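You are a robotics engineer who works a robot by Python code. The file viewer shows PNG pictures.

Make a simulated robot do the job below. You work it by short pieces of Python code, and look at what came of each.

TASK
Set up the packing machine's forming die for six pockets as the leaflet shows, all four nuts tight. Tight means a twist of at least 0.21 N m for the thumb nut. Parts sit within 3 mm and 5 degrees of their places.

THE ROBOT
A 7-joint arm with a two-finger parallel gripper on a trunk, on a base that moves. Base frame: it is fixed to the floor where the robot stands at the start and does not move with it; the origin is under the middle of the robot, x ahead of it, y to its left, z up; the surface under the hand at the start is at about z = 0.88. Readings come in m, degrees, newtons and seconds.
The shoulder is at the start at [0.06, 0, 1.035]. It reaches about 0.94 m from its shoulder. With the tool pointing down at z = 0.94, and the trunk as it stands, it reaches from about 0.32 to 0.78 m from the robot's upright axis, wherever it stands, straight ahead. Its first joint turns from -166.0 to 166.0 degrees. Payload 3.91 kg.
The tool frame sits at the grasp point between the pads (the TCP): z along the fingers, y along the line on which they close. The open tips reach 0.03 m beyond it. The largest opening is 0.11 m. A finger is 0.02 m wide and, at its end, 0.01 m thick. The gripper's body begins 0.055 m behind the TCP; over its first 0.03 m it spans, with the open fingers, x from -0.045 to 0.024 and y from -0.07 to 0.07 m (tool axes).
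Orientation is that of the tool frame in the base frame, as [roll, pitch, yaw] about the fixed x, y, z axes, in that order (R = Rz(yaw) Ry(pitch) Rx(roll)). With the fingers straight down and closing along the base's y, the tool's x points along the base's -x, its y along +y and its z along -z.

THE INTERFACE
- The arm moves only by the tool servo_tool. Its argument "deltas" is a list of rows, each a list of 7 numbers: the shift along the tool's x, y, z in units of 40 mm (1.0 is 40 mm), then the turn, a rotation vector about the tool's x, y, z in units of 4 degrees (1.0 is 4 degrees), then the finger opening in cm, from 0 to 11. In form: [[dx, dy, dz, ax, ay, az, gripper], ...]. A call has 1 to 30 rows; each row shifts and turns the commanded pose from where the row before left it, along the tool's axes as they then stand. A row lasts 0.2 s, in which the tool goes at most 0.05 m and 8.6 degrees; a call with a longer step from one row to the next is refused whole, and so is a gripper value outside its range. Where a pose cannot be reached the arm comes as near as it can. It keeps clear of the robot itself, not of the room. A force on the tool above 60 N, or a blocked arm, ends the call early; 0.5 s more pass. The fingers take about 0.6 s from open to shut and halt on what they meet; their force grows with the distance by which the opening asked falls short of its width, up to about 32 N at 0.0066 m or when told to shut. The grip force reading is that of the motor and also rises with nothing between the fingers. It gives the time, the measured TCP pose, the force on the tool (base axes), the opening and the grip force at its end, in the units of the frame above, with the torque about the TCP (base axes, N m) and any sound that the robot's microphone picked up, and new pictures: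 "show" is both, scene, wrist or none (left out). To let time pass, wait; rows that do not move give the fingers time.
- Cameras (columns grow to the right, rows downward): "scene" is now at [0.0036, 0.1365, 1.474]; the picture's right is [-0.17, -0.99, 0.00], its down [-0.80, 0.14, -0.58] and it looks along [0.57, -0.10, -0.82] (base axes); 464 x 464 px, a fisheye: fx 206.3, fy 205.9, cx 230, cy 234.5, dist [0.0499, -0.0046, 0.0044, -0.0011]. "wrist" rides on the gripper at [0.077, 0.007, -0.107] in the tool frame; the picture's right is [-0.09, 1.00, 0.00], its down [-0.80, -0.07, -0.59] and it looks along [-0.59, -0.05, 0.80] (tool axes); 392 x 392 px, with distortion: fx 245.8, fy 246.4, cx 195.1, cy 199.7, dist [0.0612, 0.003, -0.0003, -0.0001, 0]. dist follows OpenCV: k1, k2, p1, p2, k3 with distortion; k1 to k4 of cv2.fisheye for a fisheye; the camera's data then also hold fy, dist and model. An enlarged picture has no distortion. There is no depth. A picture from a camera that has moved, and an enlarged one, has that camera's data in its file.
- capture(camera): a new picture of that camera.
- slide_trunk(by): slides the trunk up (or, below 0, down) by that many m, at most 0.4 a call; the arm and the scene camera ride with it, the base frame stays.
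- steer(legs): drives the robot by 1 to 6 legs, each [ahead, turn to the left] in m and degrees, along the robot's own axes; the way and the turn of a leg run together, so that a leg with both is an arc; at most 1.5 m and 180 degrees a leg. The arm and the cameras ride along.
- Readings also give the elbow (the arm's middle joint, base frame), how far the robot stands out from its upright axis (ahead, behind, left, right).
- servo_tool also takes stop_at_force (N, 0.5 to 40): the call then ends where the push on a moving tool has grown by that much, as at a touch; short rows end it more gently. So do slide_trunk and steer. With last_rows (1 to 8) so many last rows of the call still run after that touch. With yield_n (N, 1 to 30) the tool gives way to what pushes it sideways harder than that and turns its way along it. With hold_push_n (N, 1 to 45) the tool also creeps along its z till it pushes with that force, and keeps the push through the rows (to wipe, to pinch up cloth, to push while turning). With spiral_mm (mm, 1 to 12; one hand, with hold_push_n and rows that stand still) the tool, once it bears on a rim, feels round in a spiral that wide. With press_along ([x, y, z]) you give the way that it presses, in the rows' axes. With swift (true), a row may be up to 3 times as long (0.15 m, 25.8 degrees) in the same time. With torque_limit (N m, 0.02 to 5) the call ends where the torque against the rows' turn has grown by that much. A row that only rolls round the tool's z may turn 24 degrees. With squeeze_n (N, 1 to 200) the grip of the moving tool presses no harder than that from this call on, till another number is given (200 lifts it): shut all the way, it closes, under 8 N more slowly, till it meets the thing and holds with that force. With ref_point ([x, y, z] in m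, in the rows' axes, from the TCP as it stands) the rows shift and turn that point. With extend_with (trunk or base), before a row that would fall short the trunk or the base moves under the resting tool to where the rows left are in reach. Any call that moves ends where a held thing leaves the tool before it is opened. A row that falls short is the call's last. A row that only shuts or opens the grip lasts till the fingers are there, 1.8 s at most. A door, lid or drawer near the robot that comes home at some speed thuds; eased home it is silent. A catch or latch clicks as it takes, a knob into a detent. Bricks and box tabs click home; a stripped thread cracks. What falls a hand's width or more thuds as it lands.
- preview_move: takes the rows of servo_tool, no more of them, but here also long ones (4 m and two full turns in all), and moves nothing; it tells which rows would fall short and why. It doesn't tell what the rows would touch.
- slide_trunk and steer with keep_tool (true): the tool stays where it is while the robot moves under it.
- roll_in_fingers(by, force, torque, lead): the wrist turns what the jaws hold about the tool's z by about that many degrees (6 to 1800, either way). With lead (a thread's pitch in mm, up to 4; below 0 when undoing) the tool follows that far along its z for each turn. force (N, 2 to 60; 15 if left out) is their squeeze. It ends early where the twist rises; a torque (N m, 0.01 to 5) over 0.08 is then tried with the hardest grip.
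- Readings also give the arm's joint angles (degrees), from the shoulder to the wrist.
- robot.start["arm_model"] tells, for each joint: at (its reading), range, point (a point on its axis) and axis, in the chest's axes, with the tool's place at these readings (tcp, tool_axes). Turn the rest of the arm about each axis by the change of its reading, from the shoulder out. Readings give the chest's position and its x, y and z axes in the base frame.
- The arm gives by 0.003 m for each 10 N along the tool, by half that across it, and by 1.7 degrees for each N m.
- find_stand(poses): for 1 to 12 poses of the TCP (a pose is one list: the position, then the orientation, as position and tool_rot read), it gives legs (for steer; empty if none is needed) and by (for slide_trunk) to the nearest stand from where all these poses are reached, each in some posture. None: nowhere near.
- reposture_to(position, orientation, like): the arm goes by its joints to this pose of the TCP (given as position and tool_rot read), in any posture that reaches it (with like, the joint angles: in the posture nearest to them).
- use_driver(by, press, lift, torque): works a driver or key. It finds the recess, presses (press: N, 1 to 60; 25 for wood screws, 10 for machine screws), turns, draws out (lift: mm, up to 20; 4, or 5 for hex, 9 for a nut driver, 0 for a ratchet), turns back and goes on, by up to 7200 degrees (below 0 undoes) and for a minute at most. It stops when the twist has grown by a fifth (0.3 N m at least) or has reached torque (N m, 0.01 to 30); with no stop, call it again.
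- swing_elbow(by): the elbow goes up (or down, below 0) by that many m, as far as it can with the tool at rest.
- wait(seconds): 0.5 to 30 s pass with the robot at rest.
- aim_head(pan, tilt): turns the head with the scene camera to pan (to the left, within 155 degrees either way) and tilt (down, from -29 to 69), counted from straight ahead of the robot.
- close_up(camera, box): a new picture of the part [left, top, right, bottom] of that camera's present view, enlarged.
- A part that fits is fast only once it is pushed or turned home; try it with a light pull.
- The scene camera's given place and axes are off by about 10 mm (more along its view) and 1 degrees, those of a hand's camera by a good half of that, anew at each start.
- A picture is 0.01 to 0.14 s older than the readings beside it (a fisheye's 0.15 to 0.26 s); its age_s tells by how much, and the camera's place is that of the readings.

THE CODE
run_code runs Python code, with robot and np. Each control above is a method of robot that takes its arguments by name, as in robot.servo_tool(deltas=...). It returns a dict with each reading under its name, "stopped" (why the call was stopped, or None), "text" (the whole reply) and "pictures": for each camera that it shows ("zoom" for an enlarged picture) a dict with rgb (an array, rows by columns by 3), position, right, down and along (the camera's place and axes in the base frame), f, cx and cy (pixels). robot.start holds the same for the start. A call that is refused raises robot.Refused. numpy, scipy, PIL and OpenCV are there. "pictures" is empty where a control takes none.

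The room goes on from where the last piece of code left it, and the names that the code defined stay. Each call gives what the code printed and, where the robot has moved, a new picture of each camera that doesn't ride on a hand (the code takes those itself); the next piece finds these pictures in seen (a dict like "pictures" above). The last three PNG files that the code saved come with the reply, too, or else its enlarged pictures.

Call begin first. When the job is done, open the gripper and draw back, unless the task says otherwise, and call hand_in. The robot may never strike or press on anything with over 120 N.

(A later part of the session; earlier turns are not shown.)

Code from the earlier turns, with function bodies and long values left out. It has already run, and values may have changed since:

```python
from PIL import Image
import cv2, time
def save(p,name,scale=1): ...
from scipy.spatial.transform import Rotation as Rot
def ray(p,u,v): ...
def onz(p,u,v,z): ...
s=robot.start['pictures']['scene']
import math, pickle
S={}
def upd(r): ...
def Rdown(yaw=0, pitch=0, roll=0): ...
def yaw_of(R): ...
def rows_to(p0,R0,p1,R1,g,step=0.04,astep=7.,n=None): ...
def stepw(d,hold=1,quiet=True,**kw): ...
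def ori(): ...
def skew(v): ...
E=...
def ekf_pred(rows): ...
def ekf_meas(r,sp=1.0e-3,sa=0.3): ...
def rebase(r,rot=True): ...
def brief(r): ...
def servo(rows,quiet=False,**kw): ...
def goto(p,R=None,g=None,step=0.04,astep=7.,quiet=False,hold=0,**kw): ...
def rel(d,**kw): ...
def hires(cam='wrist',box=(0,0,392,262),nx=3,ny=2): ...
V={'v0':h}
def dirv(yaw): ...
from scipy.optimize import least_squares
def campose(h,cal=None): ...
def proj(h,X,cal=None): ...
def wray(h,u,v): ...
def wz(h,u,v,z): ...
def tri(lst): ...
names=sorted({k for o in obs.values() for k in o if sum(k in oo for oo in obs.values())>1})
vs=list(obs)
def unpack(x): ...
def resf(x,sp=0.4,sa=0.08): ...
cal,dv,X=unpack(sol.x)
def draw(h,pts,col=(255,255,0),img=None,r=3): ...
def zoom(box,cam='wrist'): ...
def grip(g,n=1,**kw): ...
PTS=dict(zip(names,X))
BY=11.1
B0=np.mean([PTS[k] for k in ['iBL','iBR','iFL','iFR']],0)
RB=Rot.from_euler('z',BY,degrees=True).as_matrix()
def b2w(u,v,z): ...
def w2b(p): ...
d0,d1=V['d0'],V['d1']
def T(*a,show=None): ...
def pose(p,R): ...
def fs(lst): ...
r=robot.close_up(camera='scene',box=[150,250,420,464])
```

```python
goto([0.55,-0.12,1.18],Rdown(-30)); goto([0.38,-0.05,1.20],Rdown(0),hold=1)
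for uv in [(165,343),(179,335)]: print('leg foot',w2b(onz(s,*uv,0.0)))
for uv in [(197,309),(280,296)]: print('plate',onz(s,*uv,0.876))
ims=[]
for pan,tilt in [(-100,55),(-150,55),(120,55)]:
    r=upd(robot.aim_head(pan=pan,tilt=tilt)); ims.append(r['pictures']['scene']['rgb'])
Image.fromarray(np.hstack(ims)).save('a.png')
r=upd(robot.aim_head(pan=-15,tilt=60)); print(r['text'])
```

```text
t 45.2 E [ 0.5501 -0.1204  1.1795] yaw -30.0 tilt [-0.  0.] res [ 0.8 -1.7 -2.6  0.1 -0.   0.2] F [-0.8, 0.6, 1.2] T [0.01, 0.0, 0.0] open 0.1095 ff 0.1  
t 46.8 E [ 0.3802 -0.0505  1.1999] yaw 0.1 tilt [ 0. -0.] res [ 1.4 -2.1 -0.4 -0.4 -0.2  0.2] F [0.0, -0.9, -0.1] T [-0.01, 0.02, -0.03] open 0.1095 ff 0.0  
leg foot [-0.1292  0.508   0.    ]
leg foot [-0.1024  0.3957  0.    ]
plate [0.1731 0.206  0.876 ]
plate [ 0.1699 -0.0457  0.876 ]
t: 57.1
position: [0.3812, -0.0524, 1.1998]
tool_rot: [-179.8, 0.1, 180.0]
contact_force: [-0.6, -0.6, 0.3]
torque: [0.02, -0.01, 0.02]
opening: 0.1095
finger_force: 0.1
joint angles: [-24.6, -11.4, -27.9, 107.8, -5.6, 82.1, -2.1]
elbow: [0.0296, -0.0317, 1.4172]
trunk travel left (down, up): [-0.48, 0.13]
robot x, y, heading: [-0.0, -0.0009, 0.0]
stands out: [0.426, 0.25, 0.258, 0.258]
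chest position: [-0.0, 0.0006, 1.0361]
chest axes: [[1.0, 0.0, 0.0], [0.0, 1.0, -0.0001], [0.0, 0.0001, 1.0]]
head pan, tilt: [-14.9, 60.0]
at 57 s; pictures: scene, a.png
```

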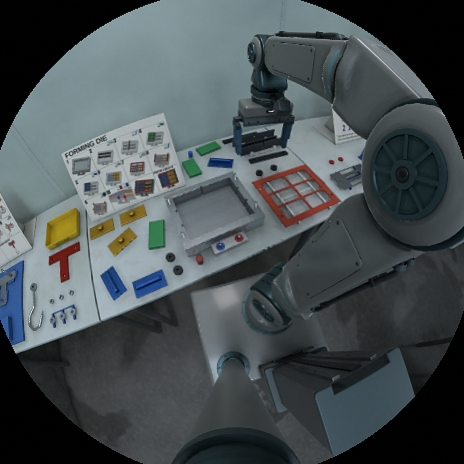

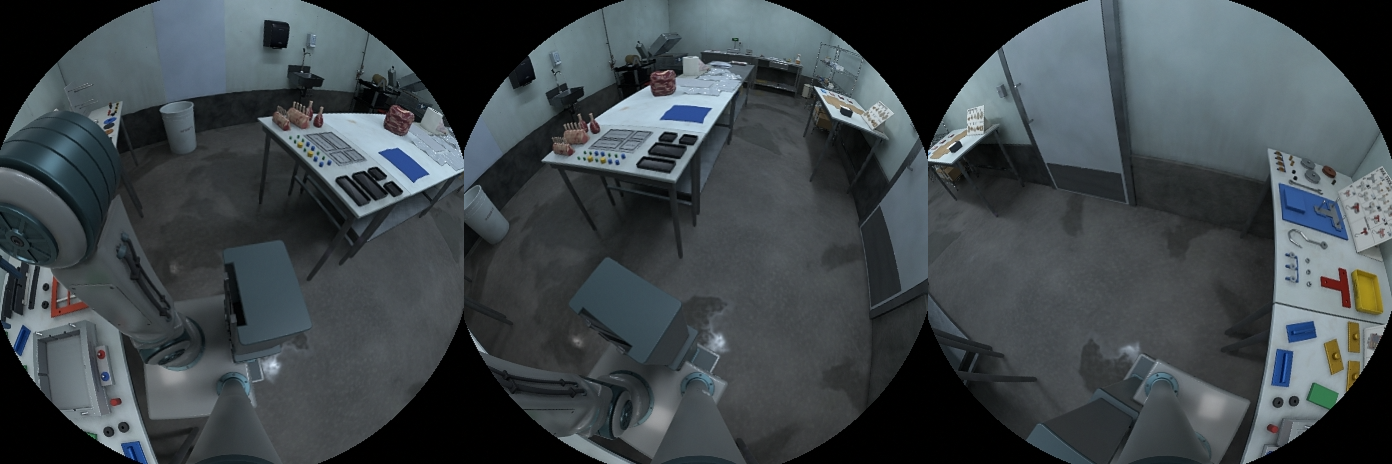

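```python
r=upd(robot.aim_head(pan=-150,tilt=55)); s2=r['pictures']['scene']; save(s2,'a.png',2)
for uv in [(211,183),(78,162),(266,108)]: p=onz(s2,*uv,0.88); print(p,w2b(p))
for uv in [(216,257),(131,232)]: p=onz(s2,*uv,0.0); print('foot',p,w2b(p))
r=upd(robot.aim_head(pan=-15,tilt=60))
```

```text
[-0.7042 -0.3085  0.88  ] [-1.1825 -0.1704  0.88  ]
[-0.5122 -1.2075  0.88  ] [-1.1672 -1.0895  0.88  ]
[-1.6926 -0.4594  0.88  ] [-2.1815 -0.1282  0.88  ]
foot [-0.7907 -0.3942  0.    ] [-1.2838 -0.2378  0.    ]
foot [-0.5998 -1.2304  0.    ] [-1.2575 -1.0952  0.    ]
at 62 s; pictures: scene, a.png
```

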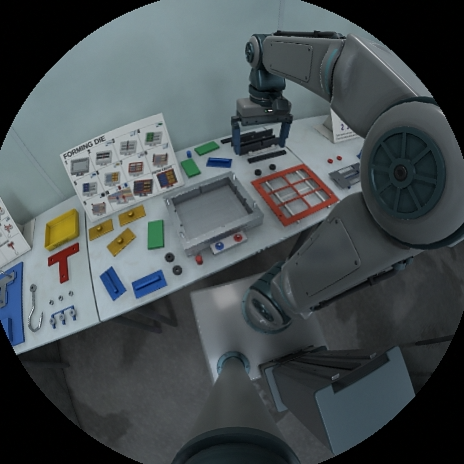

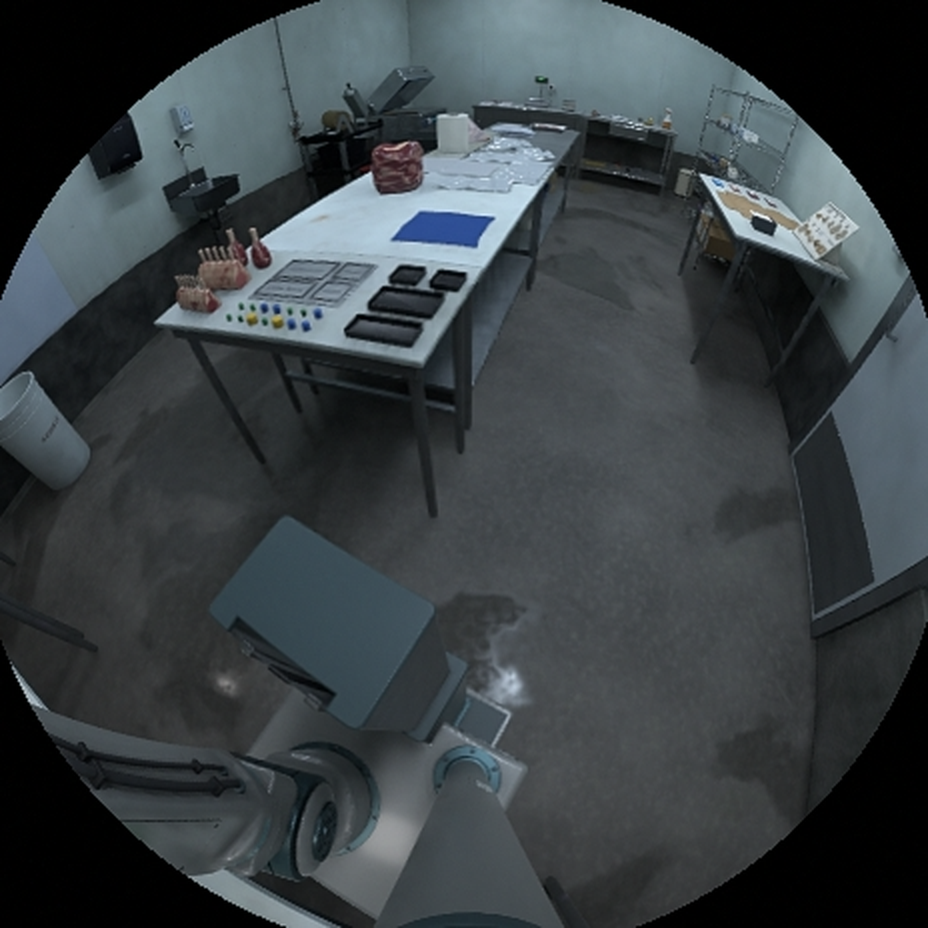

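```python
def base(): 
    x,y,h=S['r']['robot x, y, heading']; return np.array([x,y,0.]),h
def after_base(r):
    upd(r); rebase(r); b,h=base(); print('base',b[:2],h,'box frame',w2b(b)[:2],round(h-BY,1)); brief(r)
def drive(legs,**kw):
    b0,h0=base(); pe=E['p'].copy(); Re=E['R'].copy()
    r=robot.steer(legs=legs,**kw); after_base(r); return r
r=drive([[-0.2,0]])
s3=r['pictures']['scene']
r=robot.close_up(camera='scene',box=[100,170,400,370]); z3=r['pictures']['zoom']; save(z3,'a.png',2)
```

```text
base [-0.2044 -0.0024] 0.1 box frame [-0.6331  0.0338] -11.0
t 64.1 E [ 0.1791 -0.049   1.2003] yaw 0.2 tilt [ 0.2 -0.3] res [0. 0. 0. 0. 0. 0.] F [0.9, 0.6, 0.2] T [0.0, -0.02, 0.03] open 0.1095 ff 0.1
at 64 s; pictures: scene, a.png
```

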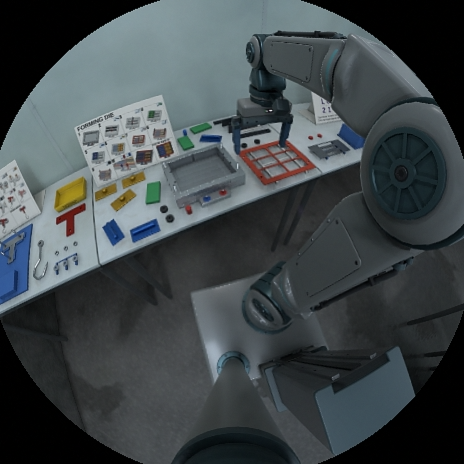

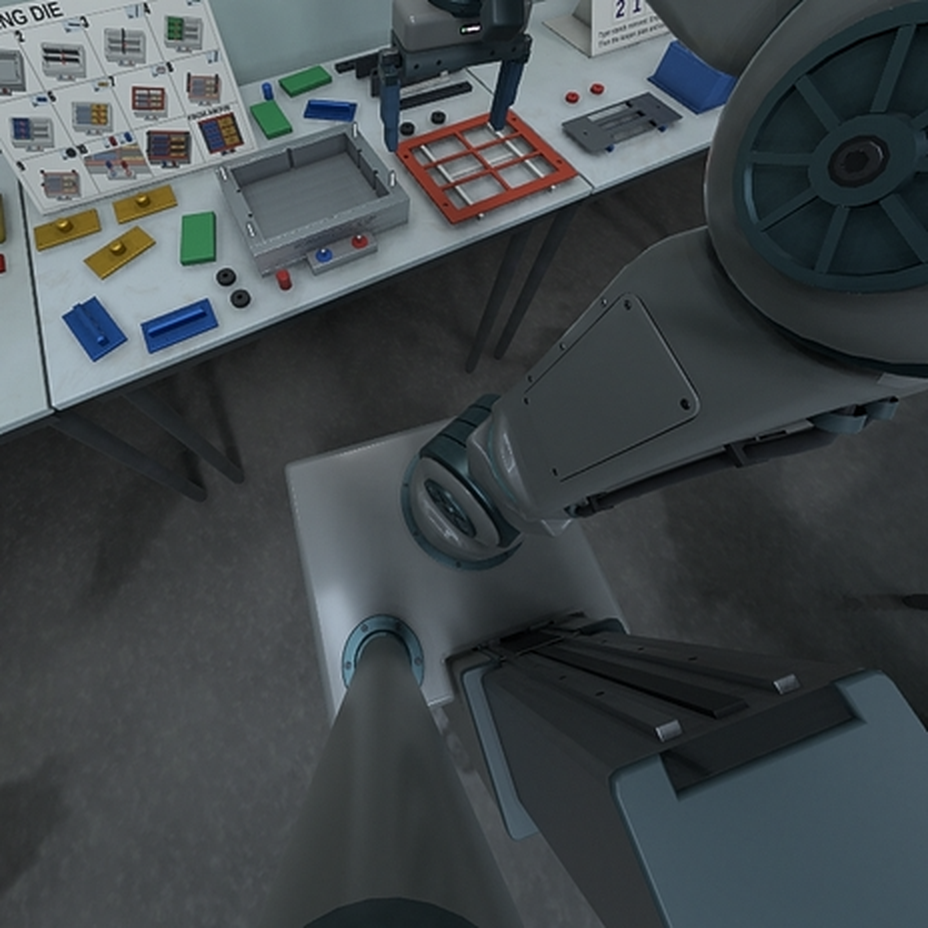

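```python
for uv in [(469,373),(497,359),(204,500),(240,482)]: print('foot',w2b(onz(z3,uv[0]/2,uv[1]/2,0.0)))
for uv in [(593,186),(53,405)]: print('table corner',w2b(onz(z3,uv[0]/2,uv[1]/2,0.88)))
goto([0.16,-0.12,1.15],Rdown(0,pitch=30),hold=1); V['x0']=hires(); save(V['x0'],'a.png')
goto([0.10,-0.30,1.15],Rdown(0,pitch=30),hold=1); V['x1']=hires(); save(V['x1'],'b.png')
```

```text
foot [-0.1479 -0.439   0.    ]
foot [-0.1449 -0.5607 -0.    ]
foot [-0.1562  0.5313  0.    ]
foot [-0.153   0.4144  0.    ]
table corner [-0.202  -0.4873  0.88  ]
table corner [-0.2157  0.4653  0.88  ]
t 65.7 E [ 0.1598 -0.1213  1.1502] yaw 0.1 tilt [-0.  30.1] res [-0.3 -2.6  0.4  0.2  0.2  0.1] F [0.5, 0.5, 0.4] T [-0.02, -0.04, 0.01] open 0.1095 ff 0.0  
t 67.3 E [ 0.0988 -0.3002  1.1487] yaw -0.0 tilt [-0.2 30. ] res [-2.3 -0.9 -2.5  0.2  0.2  0.1] F [0.1, 0.2, 0.1] T [-0.02, 0.01, 0.0] open 0.1095 ff 0.0
at 67 s; pictures: scene, a.png, b.png
```

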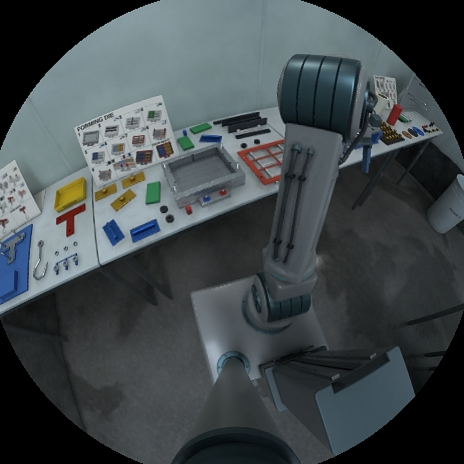

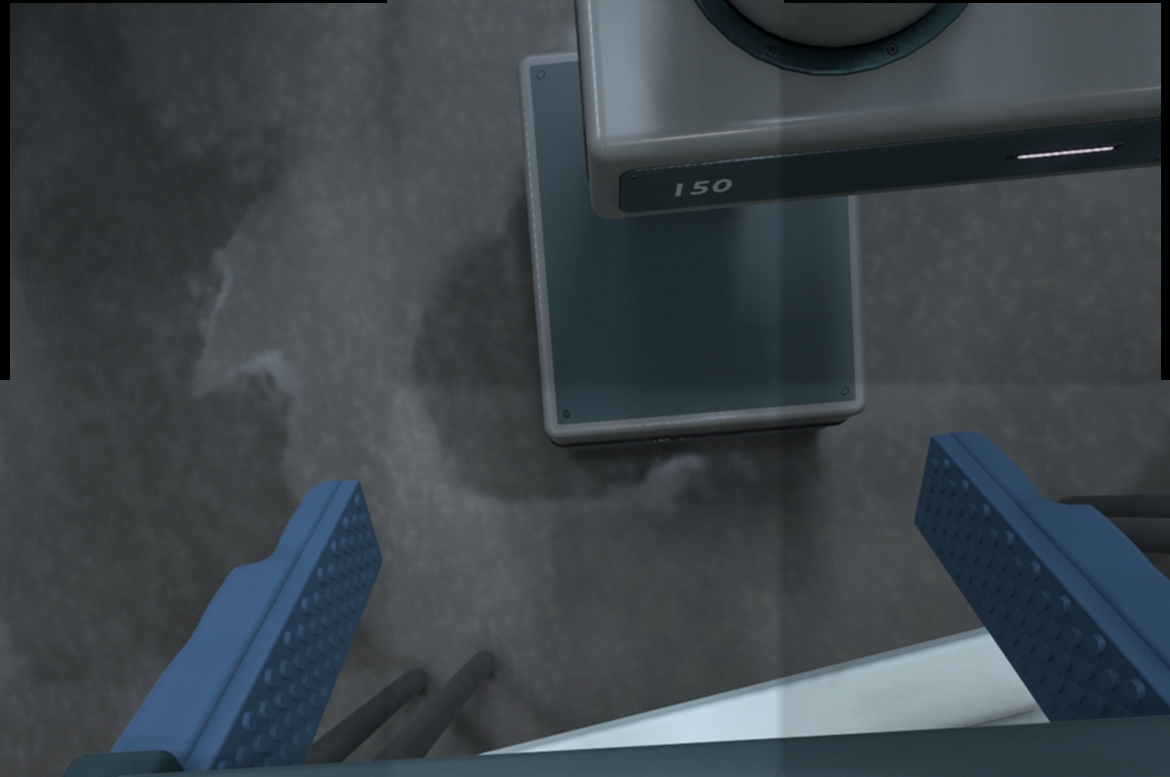

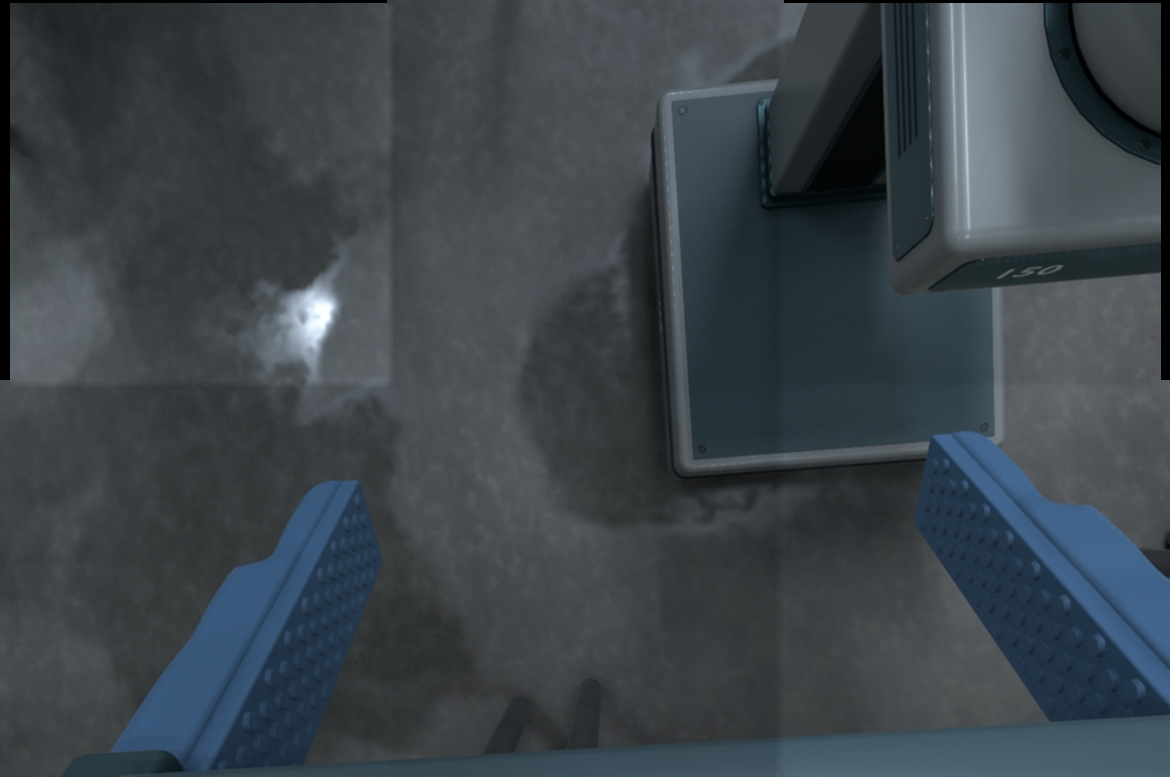

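```python
x0,x1=V['x0'],V['x1']; b,h=base()
for n,a,c in [('FRscrew',(566,413),(702,449)),('FLscrew',(845,391),(984,427)),('BRscrew',(541,75),(682,110)),('FR',(548,442),(678,476)),('FL',(863,411),(1003,443)),('plateFRbottom',(596,217),(897,293)),('plateFRtop',(600,155),(955,245))]:
    print(n,T(x0,a,x1,c)-b)
T(x0,(485,660),x1,(590,688),show='leg1');T(x0,(416,678),x1,(520,705),show='leg2')
print(w2b(wz(x0,485,651,0.0)),w2b(wz(x1,590,679,0.0)),w2b(wz(x0,1068,505,0)))
print([w2b(wz(x0,*uv,0.88)) for uv in [(490,751),(980,628)]])
```

```text
FRscrew [ 0.2205 -0.1832  0.2636]
FLscrew [0.2207 0.1807 0.262 ]
BRscrew [-0.2015 -0.1835  0.2624]
FR [ 0.2521 -0.2133  0.2218]
FL [0.2453 0.2047 0.2591]
plateFRbottom [ 0.1731 -0.1252  0.7973]
plateFRtop [ 0.1682 -0.121   0.8657]
leg1 [ 0.3875 -0.3697  0.0138] box [-123.  -440.6   13.8] err [0.4 0.4]
leg2 [ 0.4116 -0.4932  0.0088] box [-123.2 -566.5    8.8] err [0.1 0.1]
[-0.1368 -0.4389  0.    ] [-0.1345 -0.4381  0.    ] [-0.1255  0.5591  0.    ]
[array([-0.2058, -0.2559,  0.88  ]), array([-0.2054,  0.0104,  0.88  ])]
at 67 s; pictures: none, as the robot has not moved
```

```python
b,h=base()
goto(b+[0.38,-0.05,1.20],Rdown(0),hold=1)
r=drive([[0,-79],[0.234,0],[0,90]])
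b,h=base()
r=drive([[0,float(BY-h)],[float(-0.43-w2b(b)[0]),0]])
```

```text
t 69.2 E [ 0.1754 -0.0522  1.1995] yaw 0.1 tilt [ 0.1 -0. ] res [-0.2  0.3 -0.9 -0.4 -0.   0.2] F [0.2, -0.5, 0.4] T [0.0, -0.01, 0.01] open 0.1095 ff 0.0  
base [-0.163  -0.2307] 11.2 box frame [-0.6365 -0.1982] 0.1
t 78.1 E [ 0.2209 -0.2057  1.1995] yaw 11.3 tilt [0.2 0.1] res [0. 0. 0. 0. 0. 0.] F [-0.6, -0.1, -0.9] T [0.02, 0.02, 0.01] open 0.1095 ff 0.1  
base [ 0.0446 -0.1897] 10.9 box frame [-0.4248 -0.198 ] -0.2
t 80.3 E [ 0.4237 -0.1677  1.1979] yaw 10.9 tilt [0.1 0.2] res [0. 0. 0. 0. 0. 0.] F [0.2, 1.2, 0.0] T [0.0, 0.01, 0.01] open 0.1095 ff 0.1
at 80 s; pictures: scene
```

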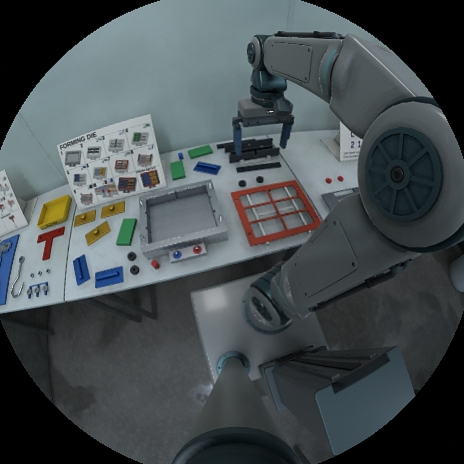

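```python
goto(b2w(-0.06,-0.12,1.14),Rdown(BY,pitch=20),hold=1); h=V['x2']=hires(); 
im=draw(h,[b2w(su*0.0945,sv*0.1137,0.9365) for su in(-1,1) for sv in (-1,1)]+[b2w(-0.2,v,0.88) for v in np.arange(-0.4,0.1,0.05)]+[b2w(-0.139,v,0.9145) for v in(-0.033,0.033)])
Image.fromarray(im).save('a.png')
```

```text
t 81.7 E [ 0.3878 -0.0429  1.1403] yaw 11.1 tilt [ 0.1 19.9] res [ 0.3  0.2  0.7 -0.3 -0.2  0. ] F [-0.4, -1.0, 0.2] T [-0.03, -0.01, 0.0] open 0.1095 ff 0.0
at 82 s; pictures: scene, a.png
```

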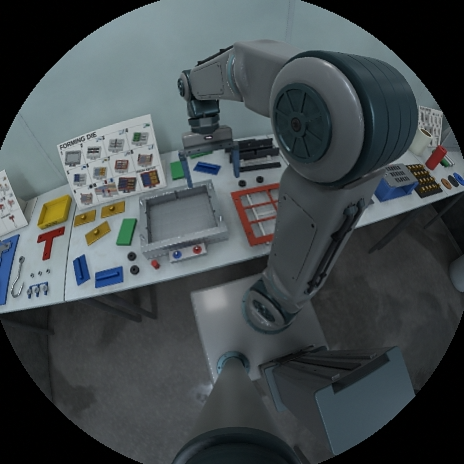

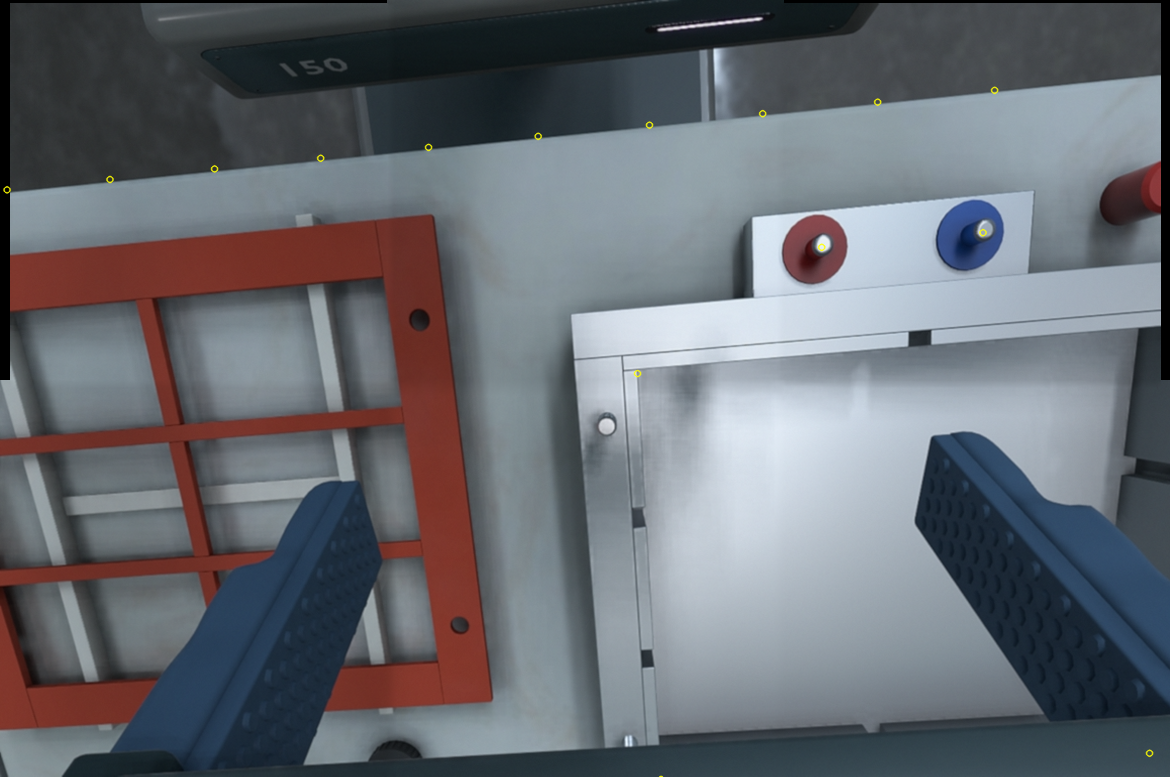

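```python
goto(b2w(0.0,-0.15,1.14),Rdown(BY),hold=1)
r=drive([[0.033,0]])
def preview(lst):
    p,R=E['p'],E['R']; rows=[]
    for p1,R1 in lst: rows+=rows_to(p,R,p1,R1,S['g'],n=2); p,R=np.array(p1),R1
    r=robot.preview_move(deltas=rows); print(r['text']); return r
preview([(b2w(0.25,-0.365,1.05),Rdown(BY-90)),(b2w(0.330,-0.365,1.0),Rdown(BY-90)),(b2w(0.330,-0.365,0.935),Rdown(BY-90))])
preview([(b2w(0.25,-0.3,1.05),Rdown(BY-90)),(b2w(0.386,-0.30,0.97),Rdown(BY-90)),(b2w(0.386,-0.30,0.912),Rdown(BY-90))])
```

```text
t 82.8 E [ 0.4527 -0.0605  1.1405] yaw 11.1 tilt [-0.  0.] res [ 1.3  0.9  1.4 -0.   0.2  0. ] F [0.0, -0.4, 0.1] T [0.02, -0.02, 0.02] open 0.1095 ff 0.0  
base [ 0.075  -0.1836] 11.2 box frame [-0.3938 -0.1978] 0.1
t 83.9 E [ 0.4861 -0.0541  1.1416] yaw 11.1 tilt [-0.   0.1] res [0. 0. 0. 0. 0. 0.] F [-0.1, 0.2, 0.2] T [0.01, 0.04, 0.04] open 0.1095 ff 0.1  
every row is in reach
would fall short: row 4 (row 4: the arm is stretched; short by 0.007 m and 0.0 degrees; another posture of the arm reaches the last pose; with extend_with the robot looks for a place from which the rows are in reach)
at 84 s; pictures: scene
```

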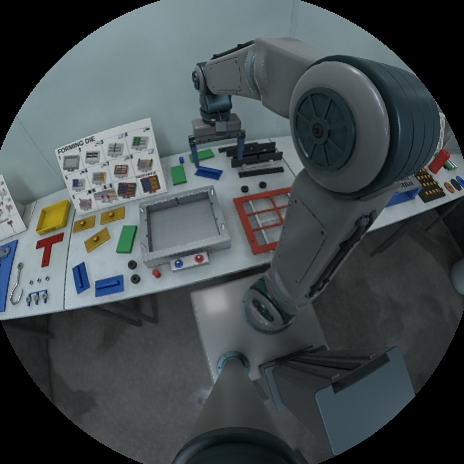

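```python
from scipy.ndimage import map_coordinates, gaussian_filter
_hires=hires
def hires(*a,**k):
    h=_hires(*a,**k); h['open']=S['r']['opening']; return h
def gmask(h):
    m=np.zeros(h['rgb'].shape[:2],np.uint8); o=h.get('open',0.11)/2
    boxes=[]
    for sy in(-1,1):
        boxes.append([[x,sy*y,z] for x in(-.0115,.0115) for y in(o-0.0015,o+.0115) for z in(.032,0.0)])
        boxes.append([[x,sy*y,z] for x in(-.0115,.0115) for y in(o-0.0015,o+.019) for z in(.008,-0.055)])
    for bx in boxes:
        uv=proj(h,h['tp']+np.array(bx)@h['tR'].T); cv2.fillConvexPoly(m,cv2.convexHull(uv.astype(np.int32)),1)
    Y,Xx=np.mgrid[:m.shape[0],:m.shape[1]]; xn=(Xx-h['cx'])/h['f']; yn=(Y-h['cy'])/h['f']
    m[yn>0.18-0.052*xn]=1; m[h['rgb'].max(2)==0]=1
    m[:4]=1;m[-4:]=1;m[:,:4]=1;m[:,-4:]=1
    return cv2.dilate(m,np.ones((7,7),np.uint8))
def edgefit(views,fn,x0,search=(8,4,2.5,2),thr=2.0,prior=None,verbose=True,scale=None,sp=5):
    # fn(x,h)-> list of (P,Q[,sign]) ; x in mm / degrees
    x=np.array(x0,float); x00=x.copy(); prep=[]
    for h in views:
        g=np.stack([gaussian_filter(np.sqrt(h['rgb'][...,c].astype(np.float32))*16,0.8) for c in range(3)],-1); prep.append((g,gmask(h)))
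    for sr in search:
        M=[]
        for vi,h in enumerate(views):
            g,m=prep[vi]
            for si,seg in enumerate(fn(x,h)):
                P,Q=np.array(seg[0]),np.array(seg[1]); a,b=proj(h,[P,Q]); L=np.linalg.norm(b-a)
                if L<5 or L>5000: continue
                n=max(2,int(L/sp)); t=(np.arange(n)+0.5)/n; t=t[(t*L>2)&((1-t)*L>2)]
                if len(t)==0: continue
                uv=proj(h,P+t[:,None]*(Q-P)); d=(b-a)/L; nr=np.array([-d[1],d[0]])
                ok=(uv[:,0]>0)&(uv[:,1]>0)&(uv[:,0]<m.shape[1]-1)&(uv[:,1]<m.shape[0]-1); t=t[ok];uv=uv[ok]
                ok=m[uv[:,1].astype(int),uv[:,0].astype(int)]==0; t=t[ok];uv=uv[ok]
                if len(t)==0: continue
                ss=np.arange(-sr-1,sr+1.01,0.5)
                pr=0
                for off in(-1.5,0,1.5):
                    pts=uv[:,None,:]+ss[None,:,None]*nr+off*d
                    pr=pr+np.stack([map_coordinates(g[...,c],[pts[...,1],pts[...,0]],order=1,mode='nearest') for c in range(3)],-1)/3
                gr=np.linalg.norm(pr[:,2:]-pr[:,:-2],axis=-1)/1.732; s2=ss[1:-1]
                k=gr.argmax(1)
                for i in range(len(t)):
                    j=k[i]
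                    if j==0 or j==len(s2)-1 or gr[i,j]<thr: continue
                    den=gr[i,j-1]-2*gr[i,j]+gr[i,j+1]; o=s2[j]+(0.25*(gr[i,j-1]-gr[i,j+1])/den if den<0 else 0)
                    M.append((vi,si,t[i],*(uv[i]+o*nr),*nr,min(1,gr[i,j]/8)))
        M=np.array(M)
        def rf(x):
            out=np.zeros(len(M))
            for vi,h in enumerate(views):
                k=M[:,0]==vi
                if not k.any(): continue
                sg=np.array([[s[0],s[1]] for s in fn(x,h)]); si=M[k,1].astype(int)
                X=sg[si,0]+M[k,2:3]*(sg[si,1]-sg[si,0]); out[k]=((proj(h,X)-M[k,3:5])*M[k,5:7]).sum(1)*M[k,7]
            if prior is not None: out=np.r_[out,(x-x00)/np.array(prior)]
            return out
        so=least_squares(rf,x,loss='soft_l1',f_scale=0.5,diff_step=None,x_scale=1.0); x=so.x
    if verbose: print('fit',x.round(2),'n',len(M),'mad %.2f'%np.median(np.abs(so.fun[:len(M)])))
    return x
def overlay(h,segs,col=(255,255,0),img=None):
    im=h['rgb'].copy() if img is None else img
    for s_ in segs:
        a,b=proj(h,[s_[0],s_[1]])
        if np.abs([a,b]).max()<20000: cv2.line(im,tuple(np.round(a*16).astype(int).tolist()),tuple(np.round(b*16).astype(int).tolist()),col,1,cv2.LINE_AA,4)
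    return im
def frame2(u,v,a):  # pose in box frame (mm, deg) -> function local(mm)->world
    c,s_=math.cos(math.radians(a)),math.sin(math.radians(a))
    return lambda x,y,z: b2w((u+c*x-s_*y)*1e-3,(v+s_*x+c*y)*1e-3,z*1e-3)
def ortho(h,z,ur,vr,res=0.25):
    us=np.arange(ur[1],ur[0],-res); vs_=np.arange(vr[1],vr[0],-res)
    U,Vv=np.meshgrid(us,vs_,indexing='ij'); X=B0+np.stack([U*1e-3,Vv*1e-3,np.full(U.shape,z*1e-3)],-1).reshape(-1,3)@RB.T
    uv=proj(h,X).reshape(*U.shape,2).astype(np.float32)
    return cv2.remap(h['rgb'],uv[...,0],uv[...,1],cv2.INTER_CUBIC)
def boxsegs(x,h,full=None):
    u,v,a,z=x[:4]; U,Vv,sc,sw,sd,U2,V2=x[4:11] if len(x)>4 else BOXD
    f=frame2(u,v,a); L=[]
    for s_ in(-1,1):
        for a0,a1 in[(-Vv,-sw/2),(sw/2,Vv)]: L.append((f(s_*U,a0,z),f(s_*U,a1,z)))
        for a0,a1 in[(-U,-sc-sw/2),(-sc+sw/2,sc-sw/2),(sc+sw/2,U)]: L.append((f(a0,s_*Vv,z),f(a1,s_*Vv,z)))
        for e in(-1,1):
            L.append((f(s_*U,e*sw/2,z),f(s_*(U+sd),e*sw/2,z)))
            for c in(-sc,sc): L.append((f(c+e*sw/2,s_*Vv,z),f(c+e*sw/2,s_*(Vv+sd),z)))
        L.append((f(s_*(U+sd),-sw/2,z),f(s_*(U+sd),sw/2,z)))
        for c in(-sc,sc): L.append((f(c-sw/2,s_*(Vv+sd),z),f(c+sw/2,s_*(Vv+sd),z)))
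    return L
vv=[]
for i,k in enumerate(vs):
    h=dict(V[k]); h['tp']=h['tp']+dv[i,:3]*1e-3; h['tR']=Rot.from_rotvec(dv[i,3:],degrees=True).as_matrix()@h['tR']; vv.append(h)
xb=edgefit(vv,boxsegs,[0,0,0,936.5,94.5,113.7,33,9.5,6,119,140],prior=[5,5,2,3,3,3,3,3,3,1,1],search=(4,3,2))
BOXD=xb[4:]
goto(b2w(0.0,0.075,1.11),Rdown(BY-90),hold=1); h=V['b0']=hires()
x=edgefit([h],boxsegs,xb[:4])
Image.fromarray(overlay(h,boxsegs(x,h))).save('a.png')
```

```text
fit [  0.1   -0.12   0.01 936.    95.06 114.2   32.98   8.86   5.89 119.   140.  ] n 2573 mad 0.36
t 87.1 E [0.4085 0.1597 1.1104] yaw -78.9 tilt [-0. -0.] res [-1.  -0.5  0.8 -0.2 -0.1 -0.3] F [0.4, -0.1, -0.2] T [0.03, -0.01, -0.01] open 0.1095 ff 0.0  
fit [ -0.33   0.54   0.19 934.73] n 426 mad 0.33
at 87 s; pictures: scene, a.png
```

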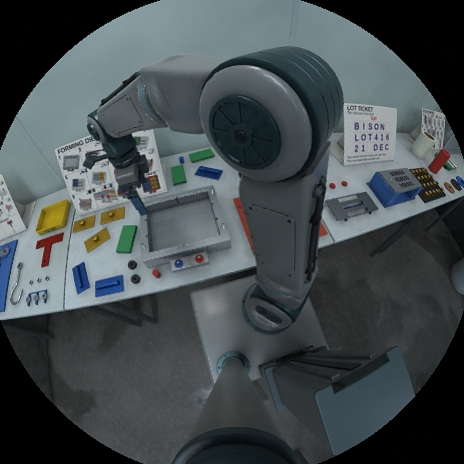

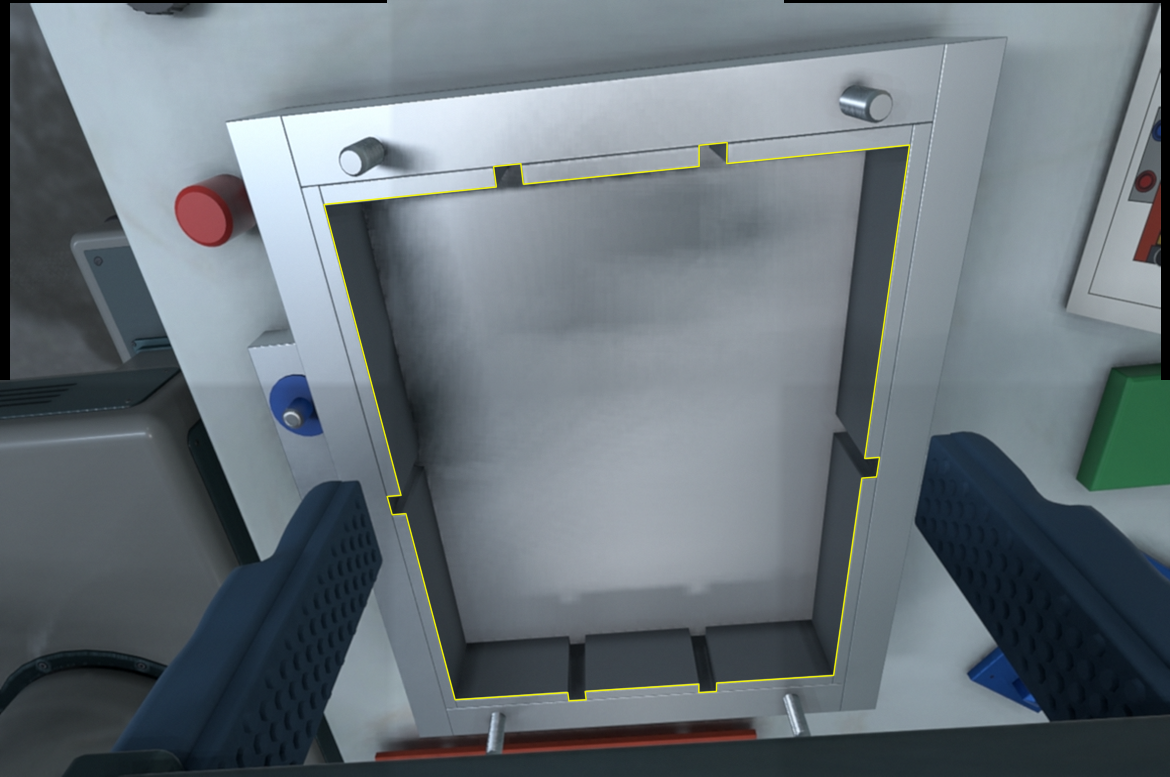

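```python
goto(b2w(0.25,-0.29,1.07),Rdown(BY-90),hold=1); V['d4']=h1=hires()
goto(b2w(0.29,-0.33,1.05),Rdown(BY-90),hold=1); V['d5']=h2=hires()
def divsegs(x,h,notch=True):
    u,v,a,z,L,t,nw=x; f=frame2(u,v,a); S_=[]
    for s_ in(-1,1):
        if notch:
            S_+=[(f(s_*t/2,-L/2,z),f(s_*t/2,-nw/2,z)),(f(s_*t/2,nw/2,z),f(s_*t/2,L/2,z)),(f(-t/2,s_*nw/2,z),f(t/2,s_*nw/2,z))]
        else: S_+=[(f(s_*t/2,-L/2,z),f(s_*t/2,L/2,z))]
        S_+=[(f(-t/2,s_*L/2,z),f(t/2,s_*L/2,z))]
    return S_
xa=edgefit([h1,h2],divsegs,[250,-365,0,926.5,238,8,9],prior=[5,5,2,2,3,1,1],search=(5,3,2))
xB=edgefit([h1,h2],divsegs,[330,-365,0,926.5,238,8,9],prior=[5,5,2,2,3,1,1],search=(5,3,2))
xm=edgefit([h1,h2],lambda x,h:divsegs(x,h,False),[276,-360,0,926.5,200,8,9],prior=[5,5,2,2,3,1,1],search=(5,3,2))
for h,n in((h1,'a.png'),(h2,'b.png')):
    Image.fromarray(overlay(h,divsegs(xa,h)+divsegs(xB,h)+divsegs(xm,h,False))).save(n)
```

```text
t 90.1 E [ 0.7245 -0.1493  1.0711] yaw -78.8 tilt [-0.1 -0.1] res [-0.6  1.6  1.7 -0.1 -0.  -0.2] F [-0.8, 0.3, 0.1] T [0.0, 0.03, 0.02] open 0.1095 ff 0.0  
t 91.2 E [ 0.7719 -0.1811  1.0494] yaw -78.8 tilt [0.  0.1] res [ 1.1  1.  -1.3 -0.1 -0.  -0.2] F [-0.6, -0.1, 0.0] T [0.02, 0.03, 0.0] open 0.1095 ff 0.1  
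fit [ 248.39 -364.36    0.14  929.35  235.5     6.99    9.35] n 466 mad 0.15
fit [ 327.81 -364.33   -0.06  928.79  235.29    7.13    9.05] n 471 mad 0.43
fit [ 273.89 -361.01   -0.2   926.91  198.22    7.81    9.  ] n 354 mad 0.53
at 91 s; pictures: scene, a.png, b.png
```

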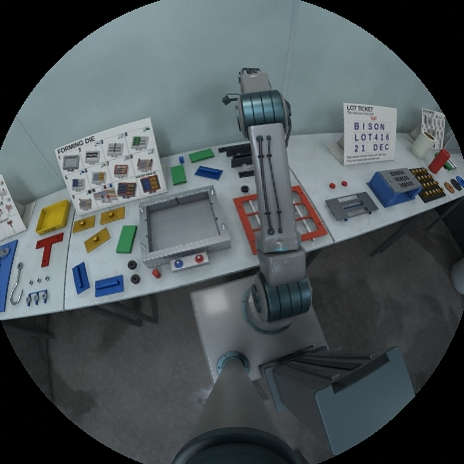

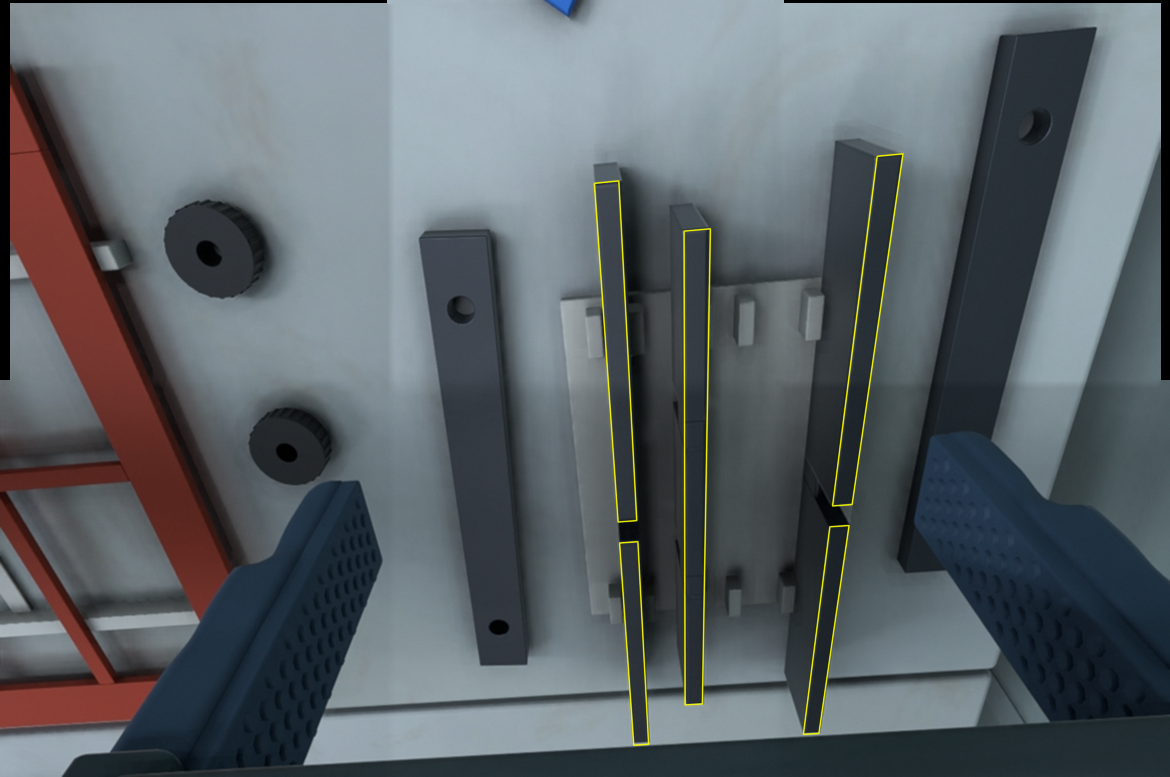

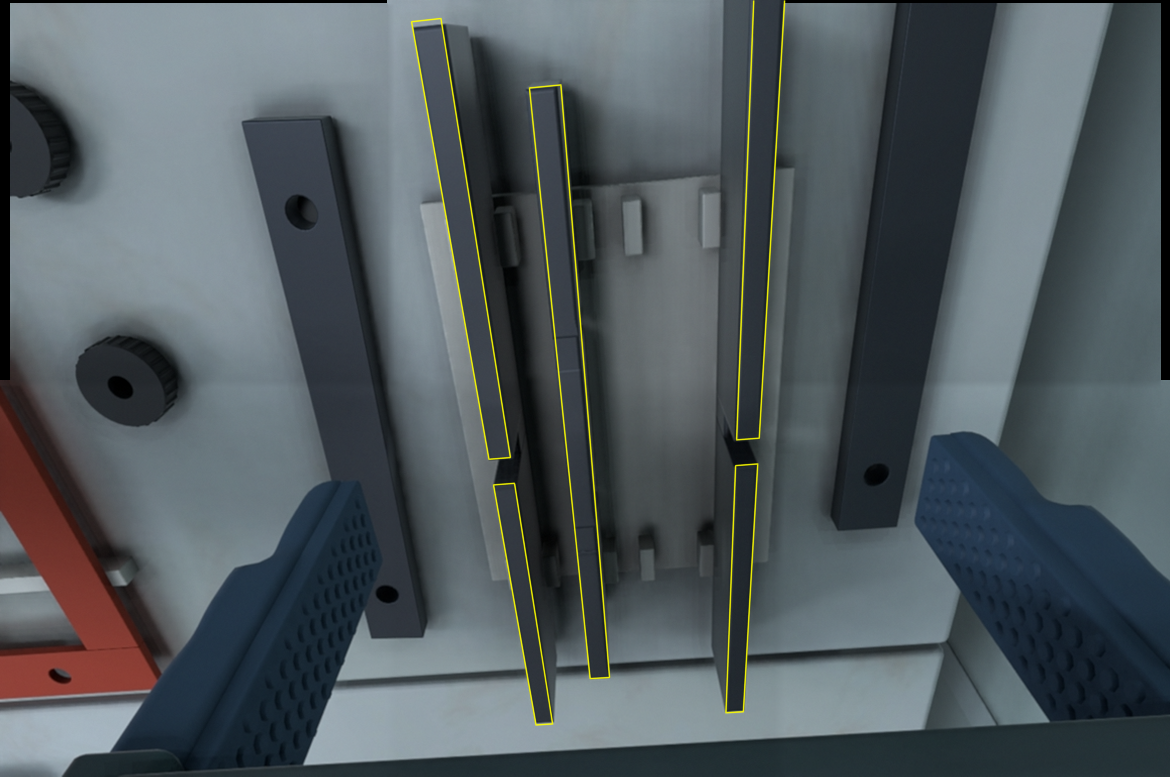

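```python
goto(b2w(0.2485,-0.3645,1.02),Rdown(BY-90),g=1.8); goto(b2w(0.2485,-0.3645,0.975),Rdown(BY-90),hold=1,step=0.02)
h=hires()
x=edgefit([h],divsegs,[248.5,-364.5,0,927,237,7.2,9.2],prior=[5,5,2,0.01,0.01,1,1],search=(8,4,2))
Image.fromarray(overlay(h,divsegs(x,h))).save('a.png'); print(w2b(E['p']))
```

```text
t 92.1 E [ 0.737 -0.223  1.019] yaw -78.9 tilt [0.  0.1] res [-1.5  1.8 -3.2 -0.1 -0.1  0. ] F [0.7, 0.0, -0.8] T [-0.02, 0.0, 0.02] open 0.0179 ff 0.1  
t 93.2 E [ 0.7377 -0.2234  0.9749] yaw -78.9 tilt [-0.  0.] res [ 1.2  0.3 -0.6 -0.1 -0.  -0.1] F [0.3, -0.7, 0.6] T [0.02, 0.02, 0.0] open 0.0179 ff 0.1  
fit [ 248.82 -365.4     0.05  927.    237.      8.01    9.13] n 275 mad 0.20
[ 0.2488 -0.3644  0.9749]
at 93 s; pictures: scene, a.png
```

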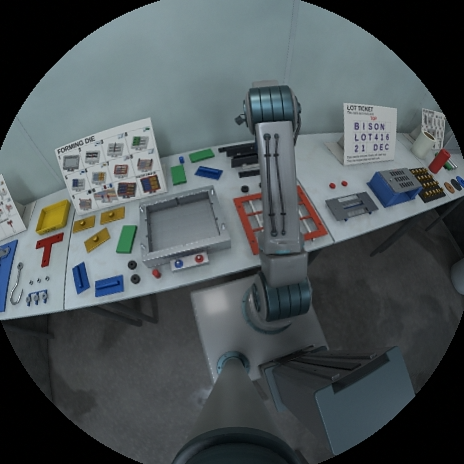

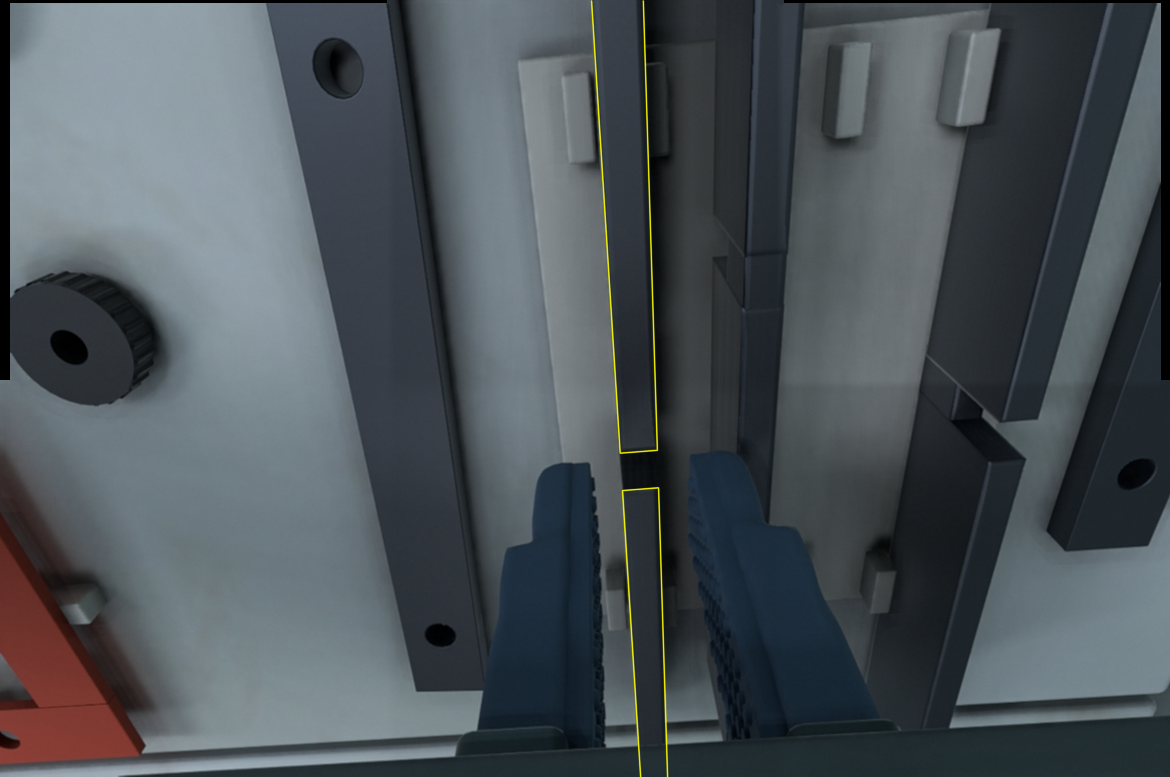

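```python
goto(b2w(0.2488,-0.365,0.937),Rdown(BY-90),g=1.6,step=0.01,stop_at_force=5)
grip(0,1); grip(0,2)
h=V['gA0']=hires(); 
rel([0,0,0.02],step=0.005,stop_at_force=12)
rel([0,0,0.05],step=0.02,hold=3)
h=V['gA1']=hires(); save(h,'a.png')
```

```text
t 95.2 E [ 0.7377 -0.2242  0.9373] yaw -78.9 tilt [ 0. -0.] res [-0.3 -1.1  1.2 -0.1 -0.1 -0.1] F [0.1, 1.1, 0.9] T [0.04, -0.01, -0.01] open 0.0161 ff 0.0  
t 95.8 E [ 0.7377 -0.2242  0.9373] yaw -78.9 tilt [ 0. -0.] res [-0.4 -0.6  0.8 -0.  -0.2 -0.1] F [1.9, 0.4, -0.1] T [-0.01, -0.1, -0.01] open 0.0077 ff 31.7  
   >> mean force: [1.43, 0.01, -0.1]
t 96.3 E [ 0.7377 -0.2242  0.9373] yaw -78.9 tilt [ 0. -0.] res [-0.4 -0.6  0.8 -0.  -0.2 -0.1] F [2.4, -0.1, 0.0] T [0.01, -0.08, -0.01] open 0.0077 ff 32.1  
   >> mean force: [1.82, 0.16, 0.24]
t 97.8 E [ 0.7378 -0.2246  0.9574] yaw -78.9 tilt [ 0.  -0.1] res [ 0.4 -2.   0.8 -0.  -0.1 -0.1] F [-0.1, 0.0, -3.0] T [-0.01, -0.01, -0.03] open 0.0077 ff 32.0  
t 99.1 E [ 0.7377 -0.2245  1.0073] yaw -78.9 tilt [ 0.  -0.1] res [-0.8  0.2 -0.8 -0.  -0.  -0.1] F [-0.4, 0.7, -2.2] T [0.02, -0.03, -0.01] open 0.0077 ff 32.2  
   >> mean force: [0.02, 0.22, -1.78]
at 99 s; pictures: scene, a.png
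```

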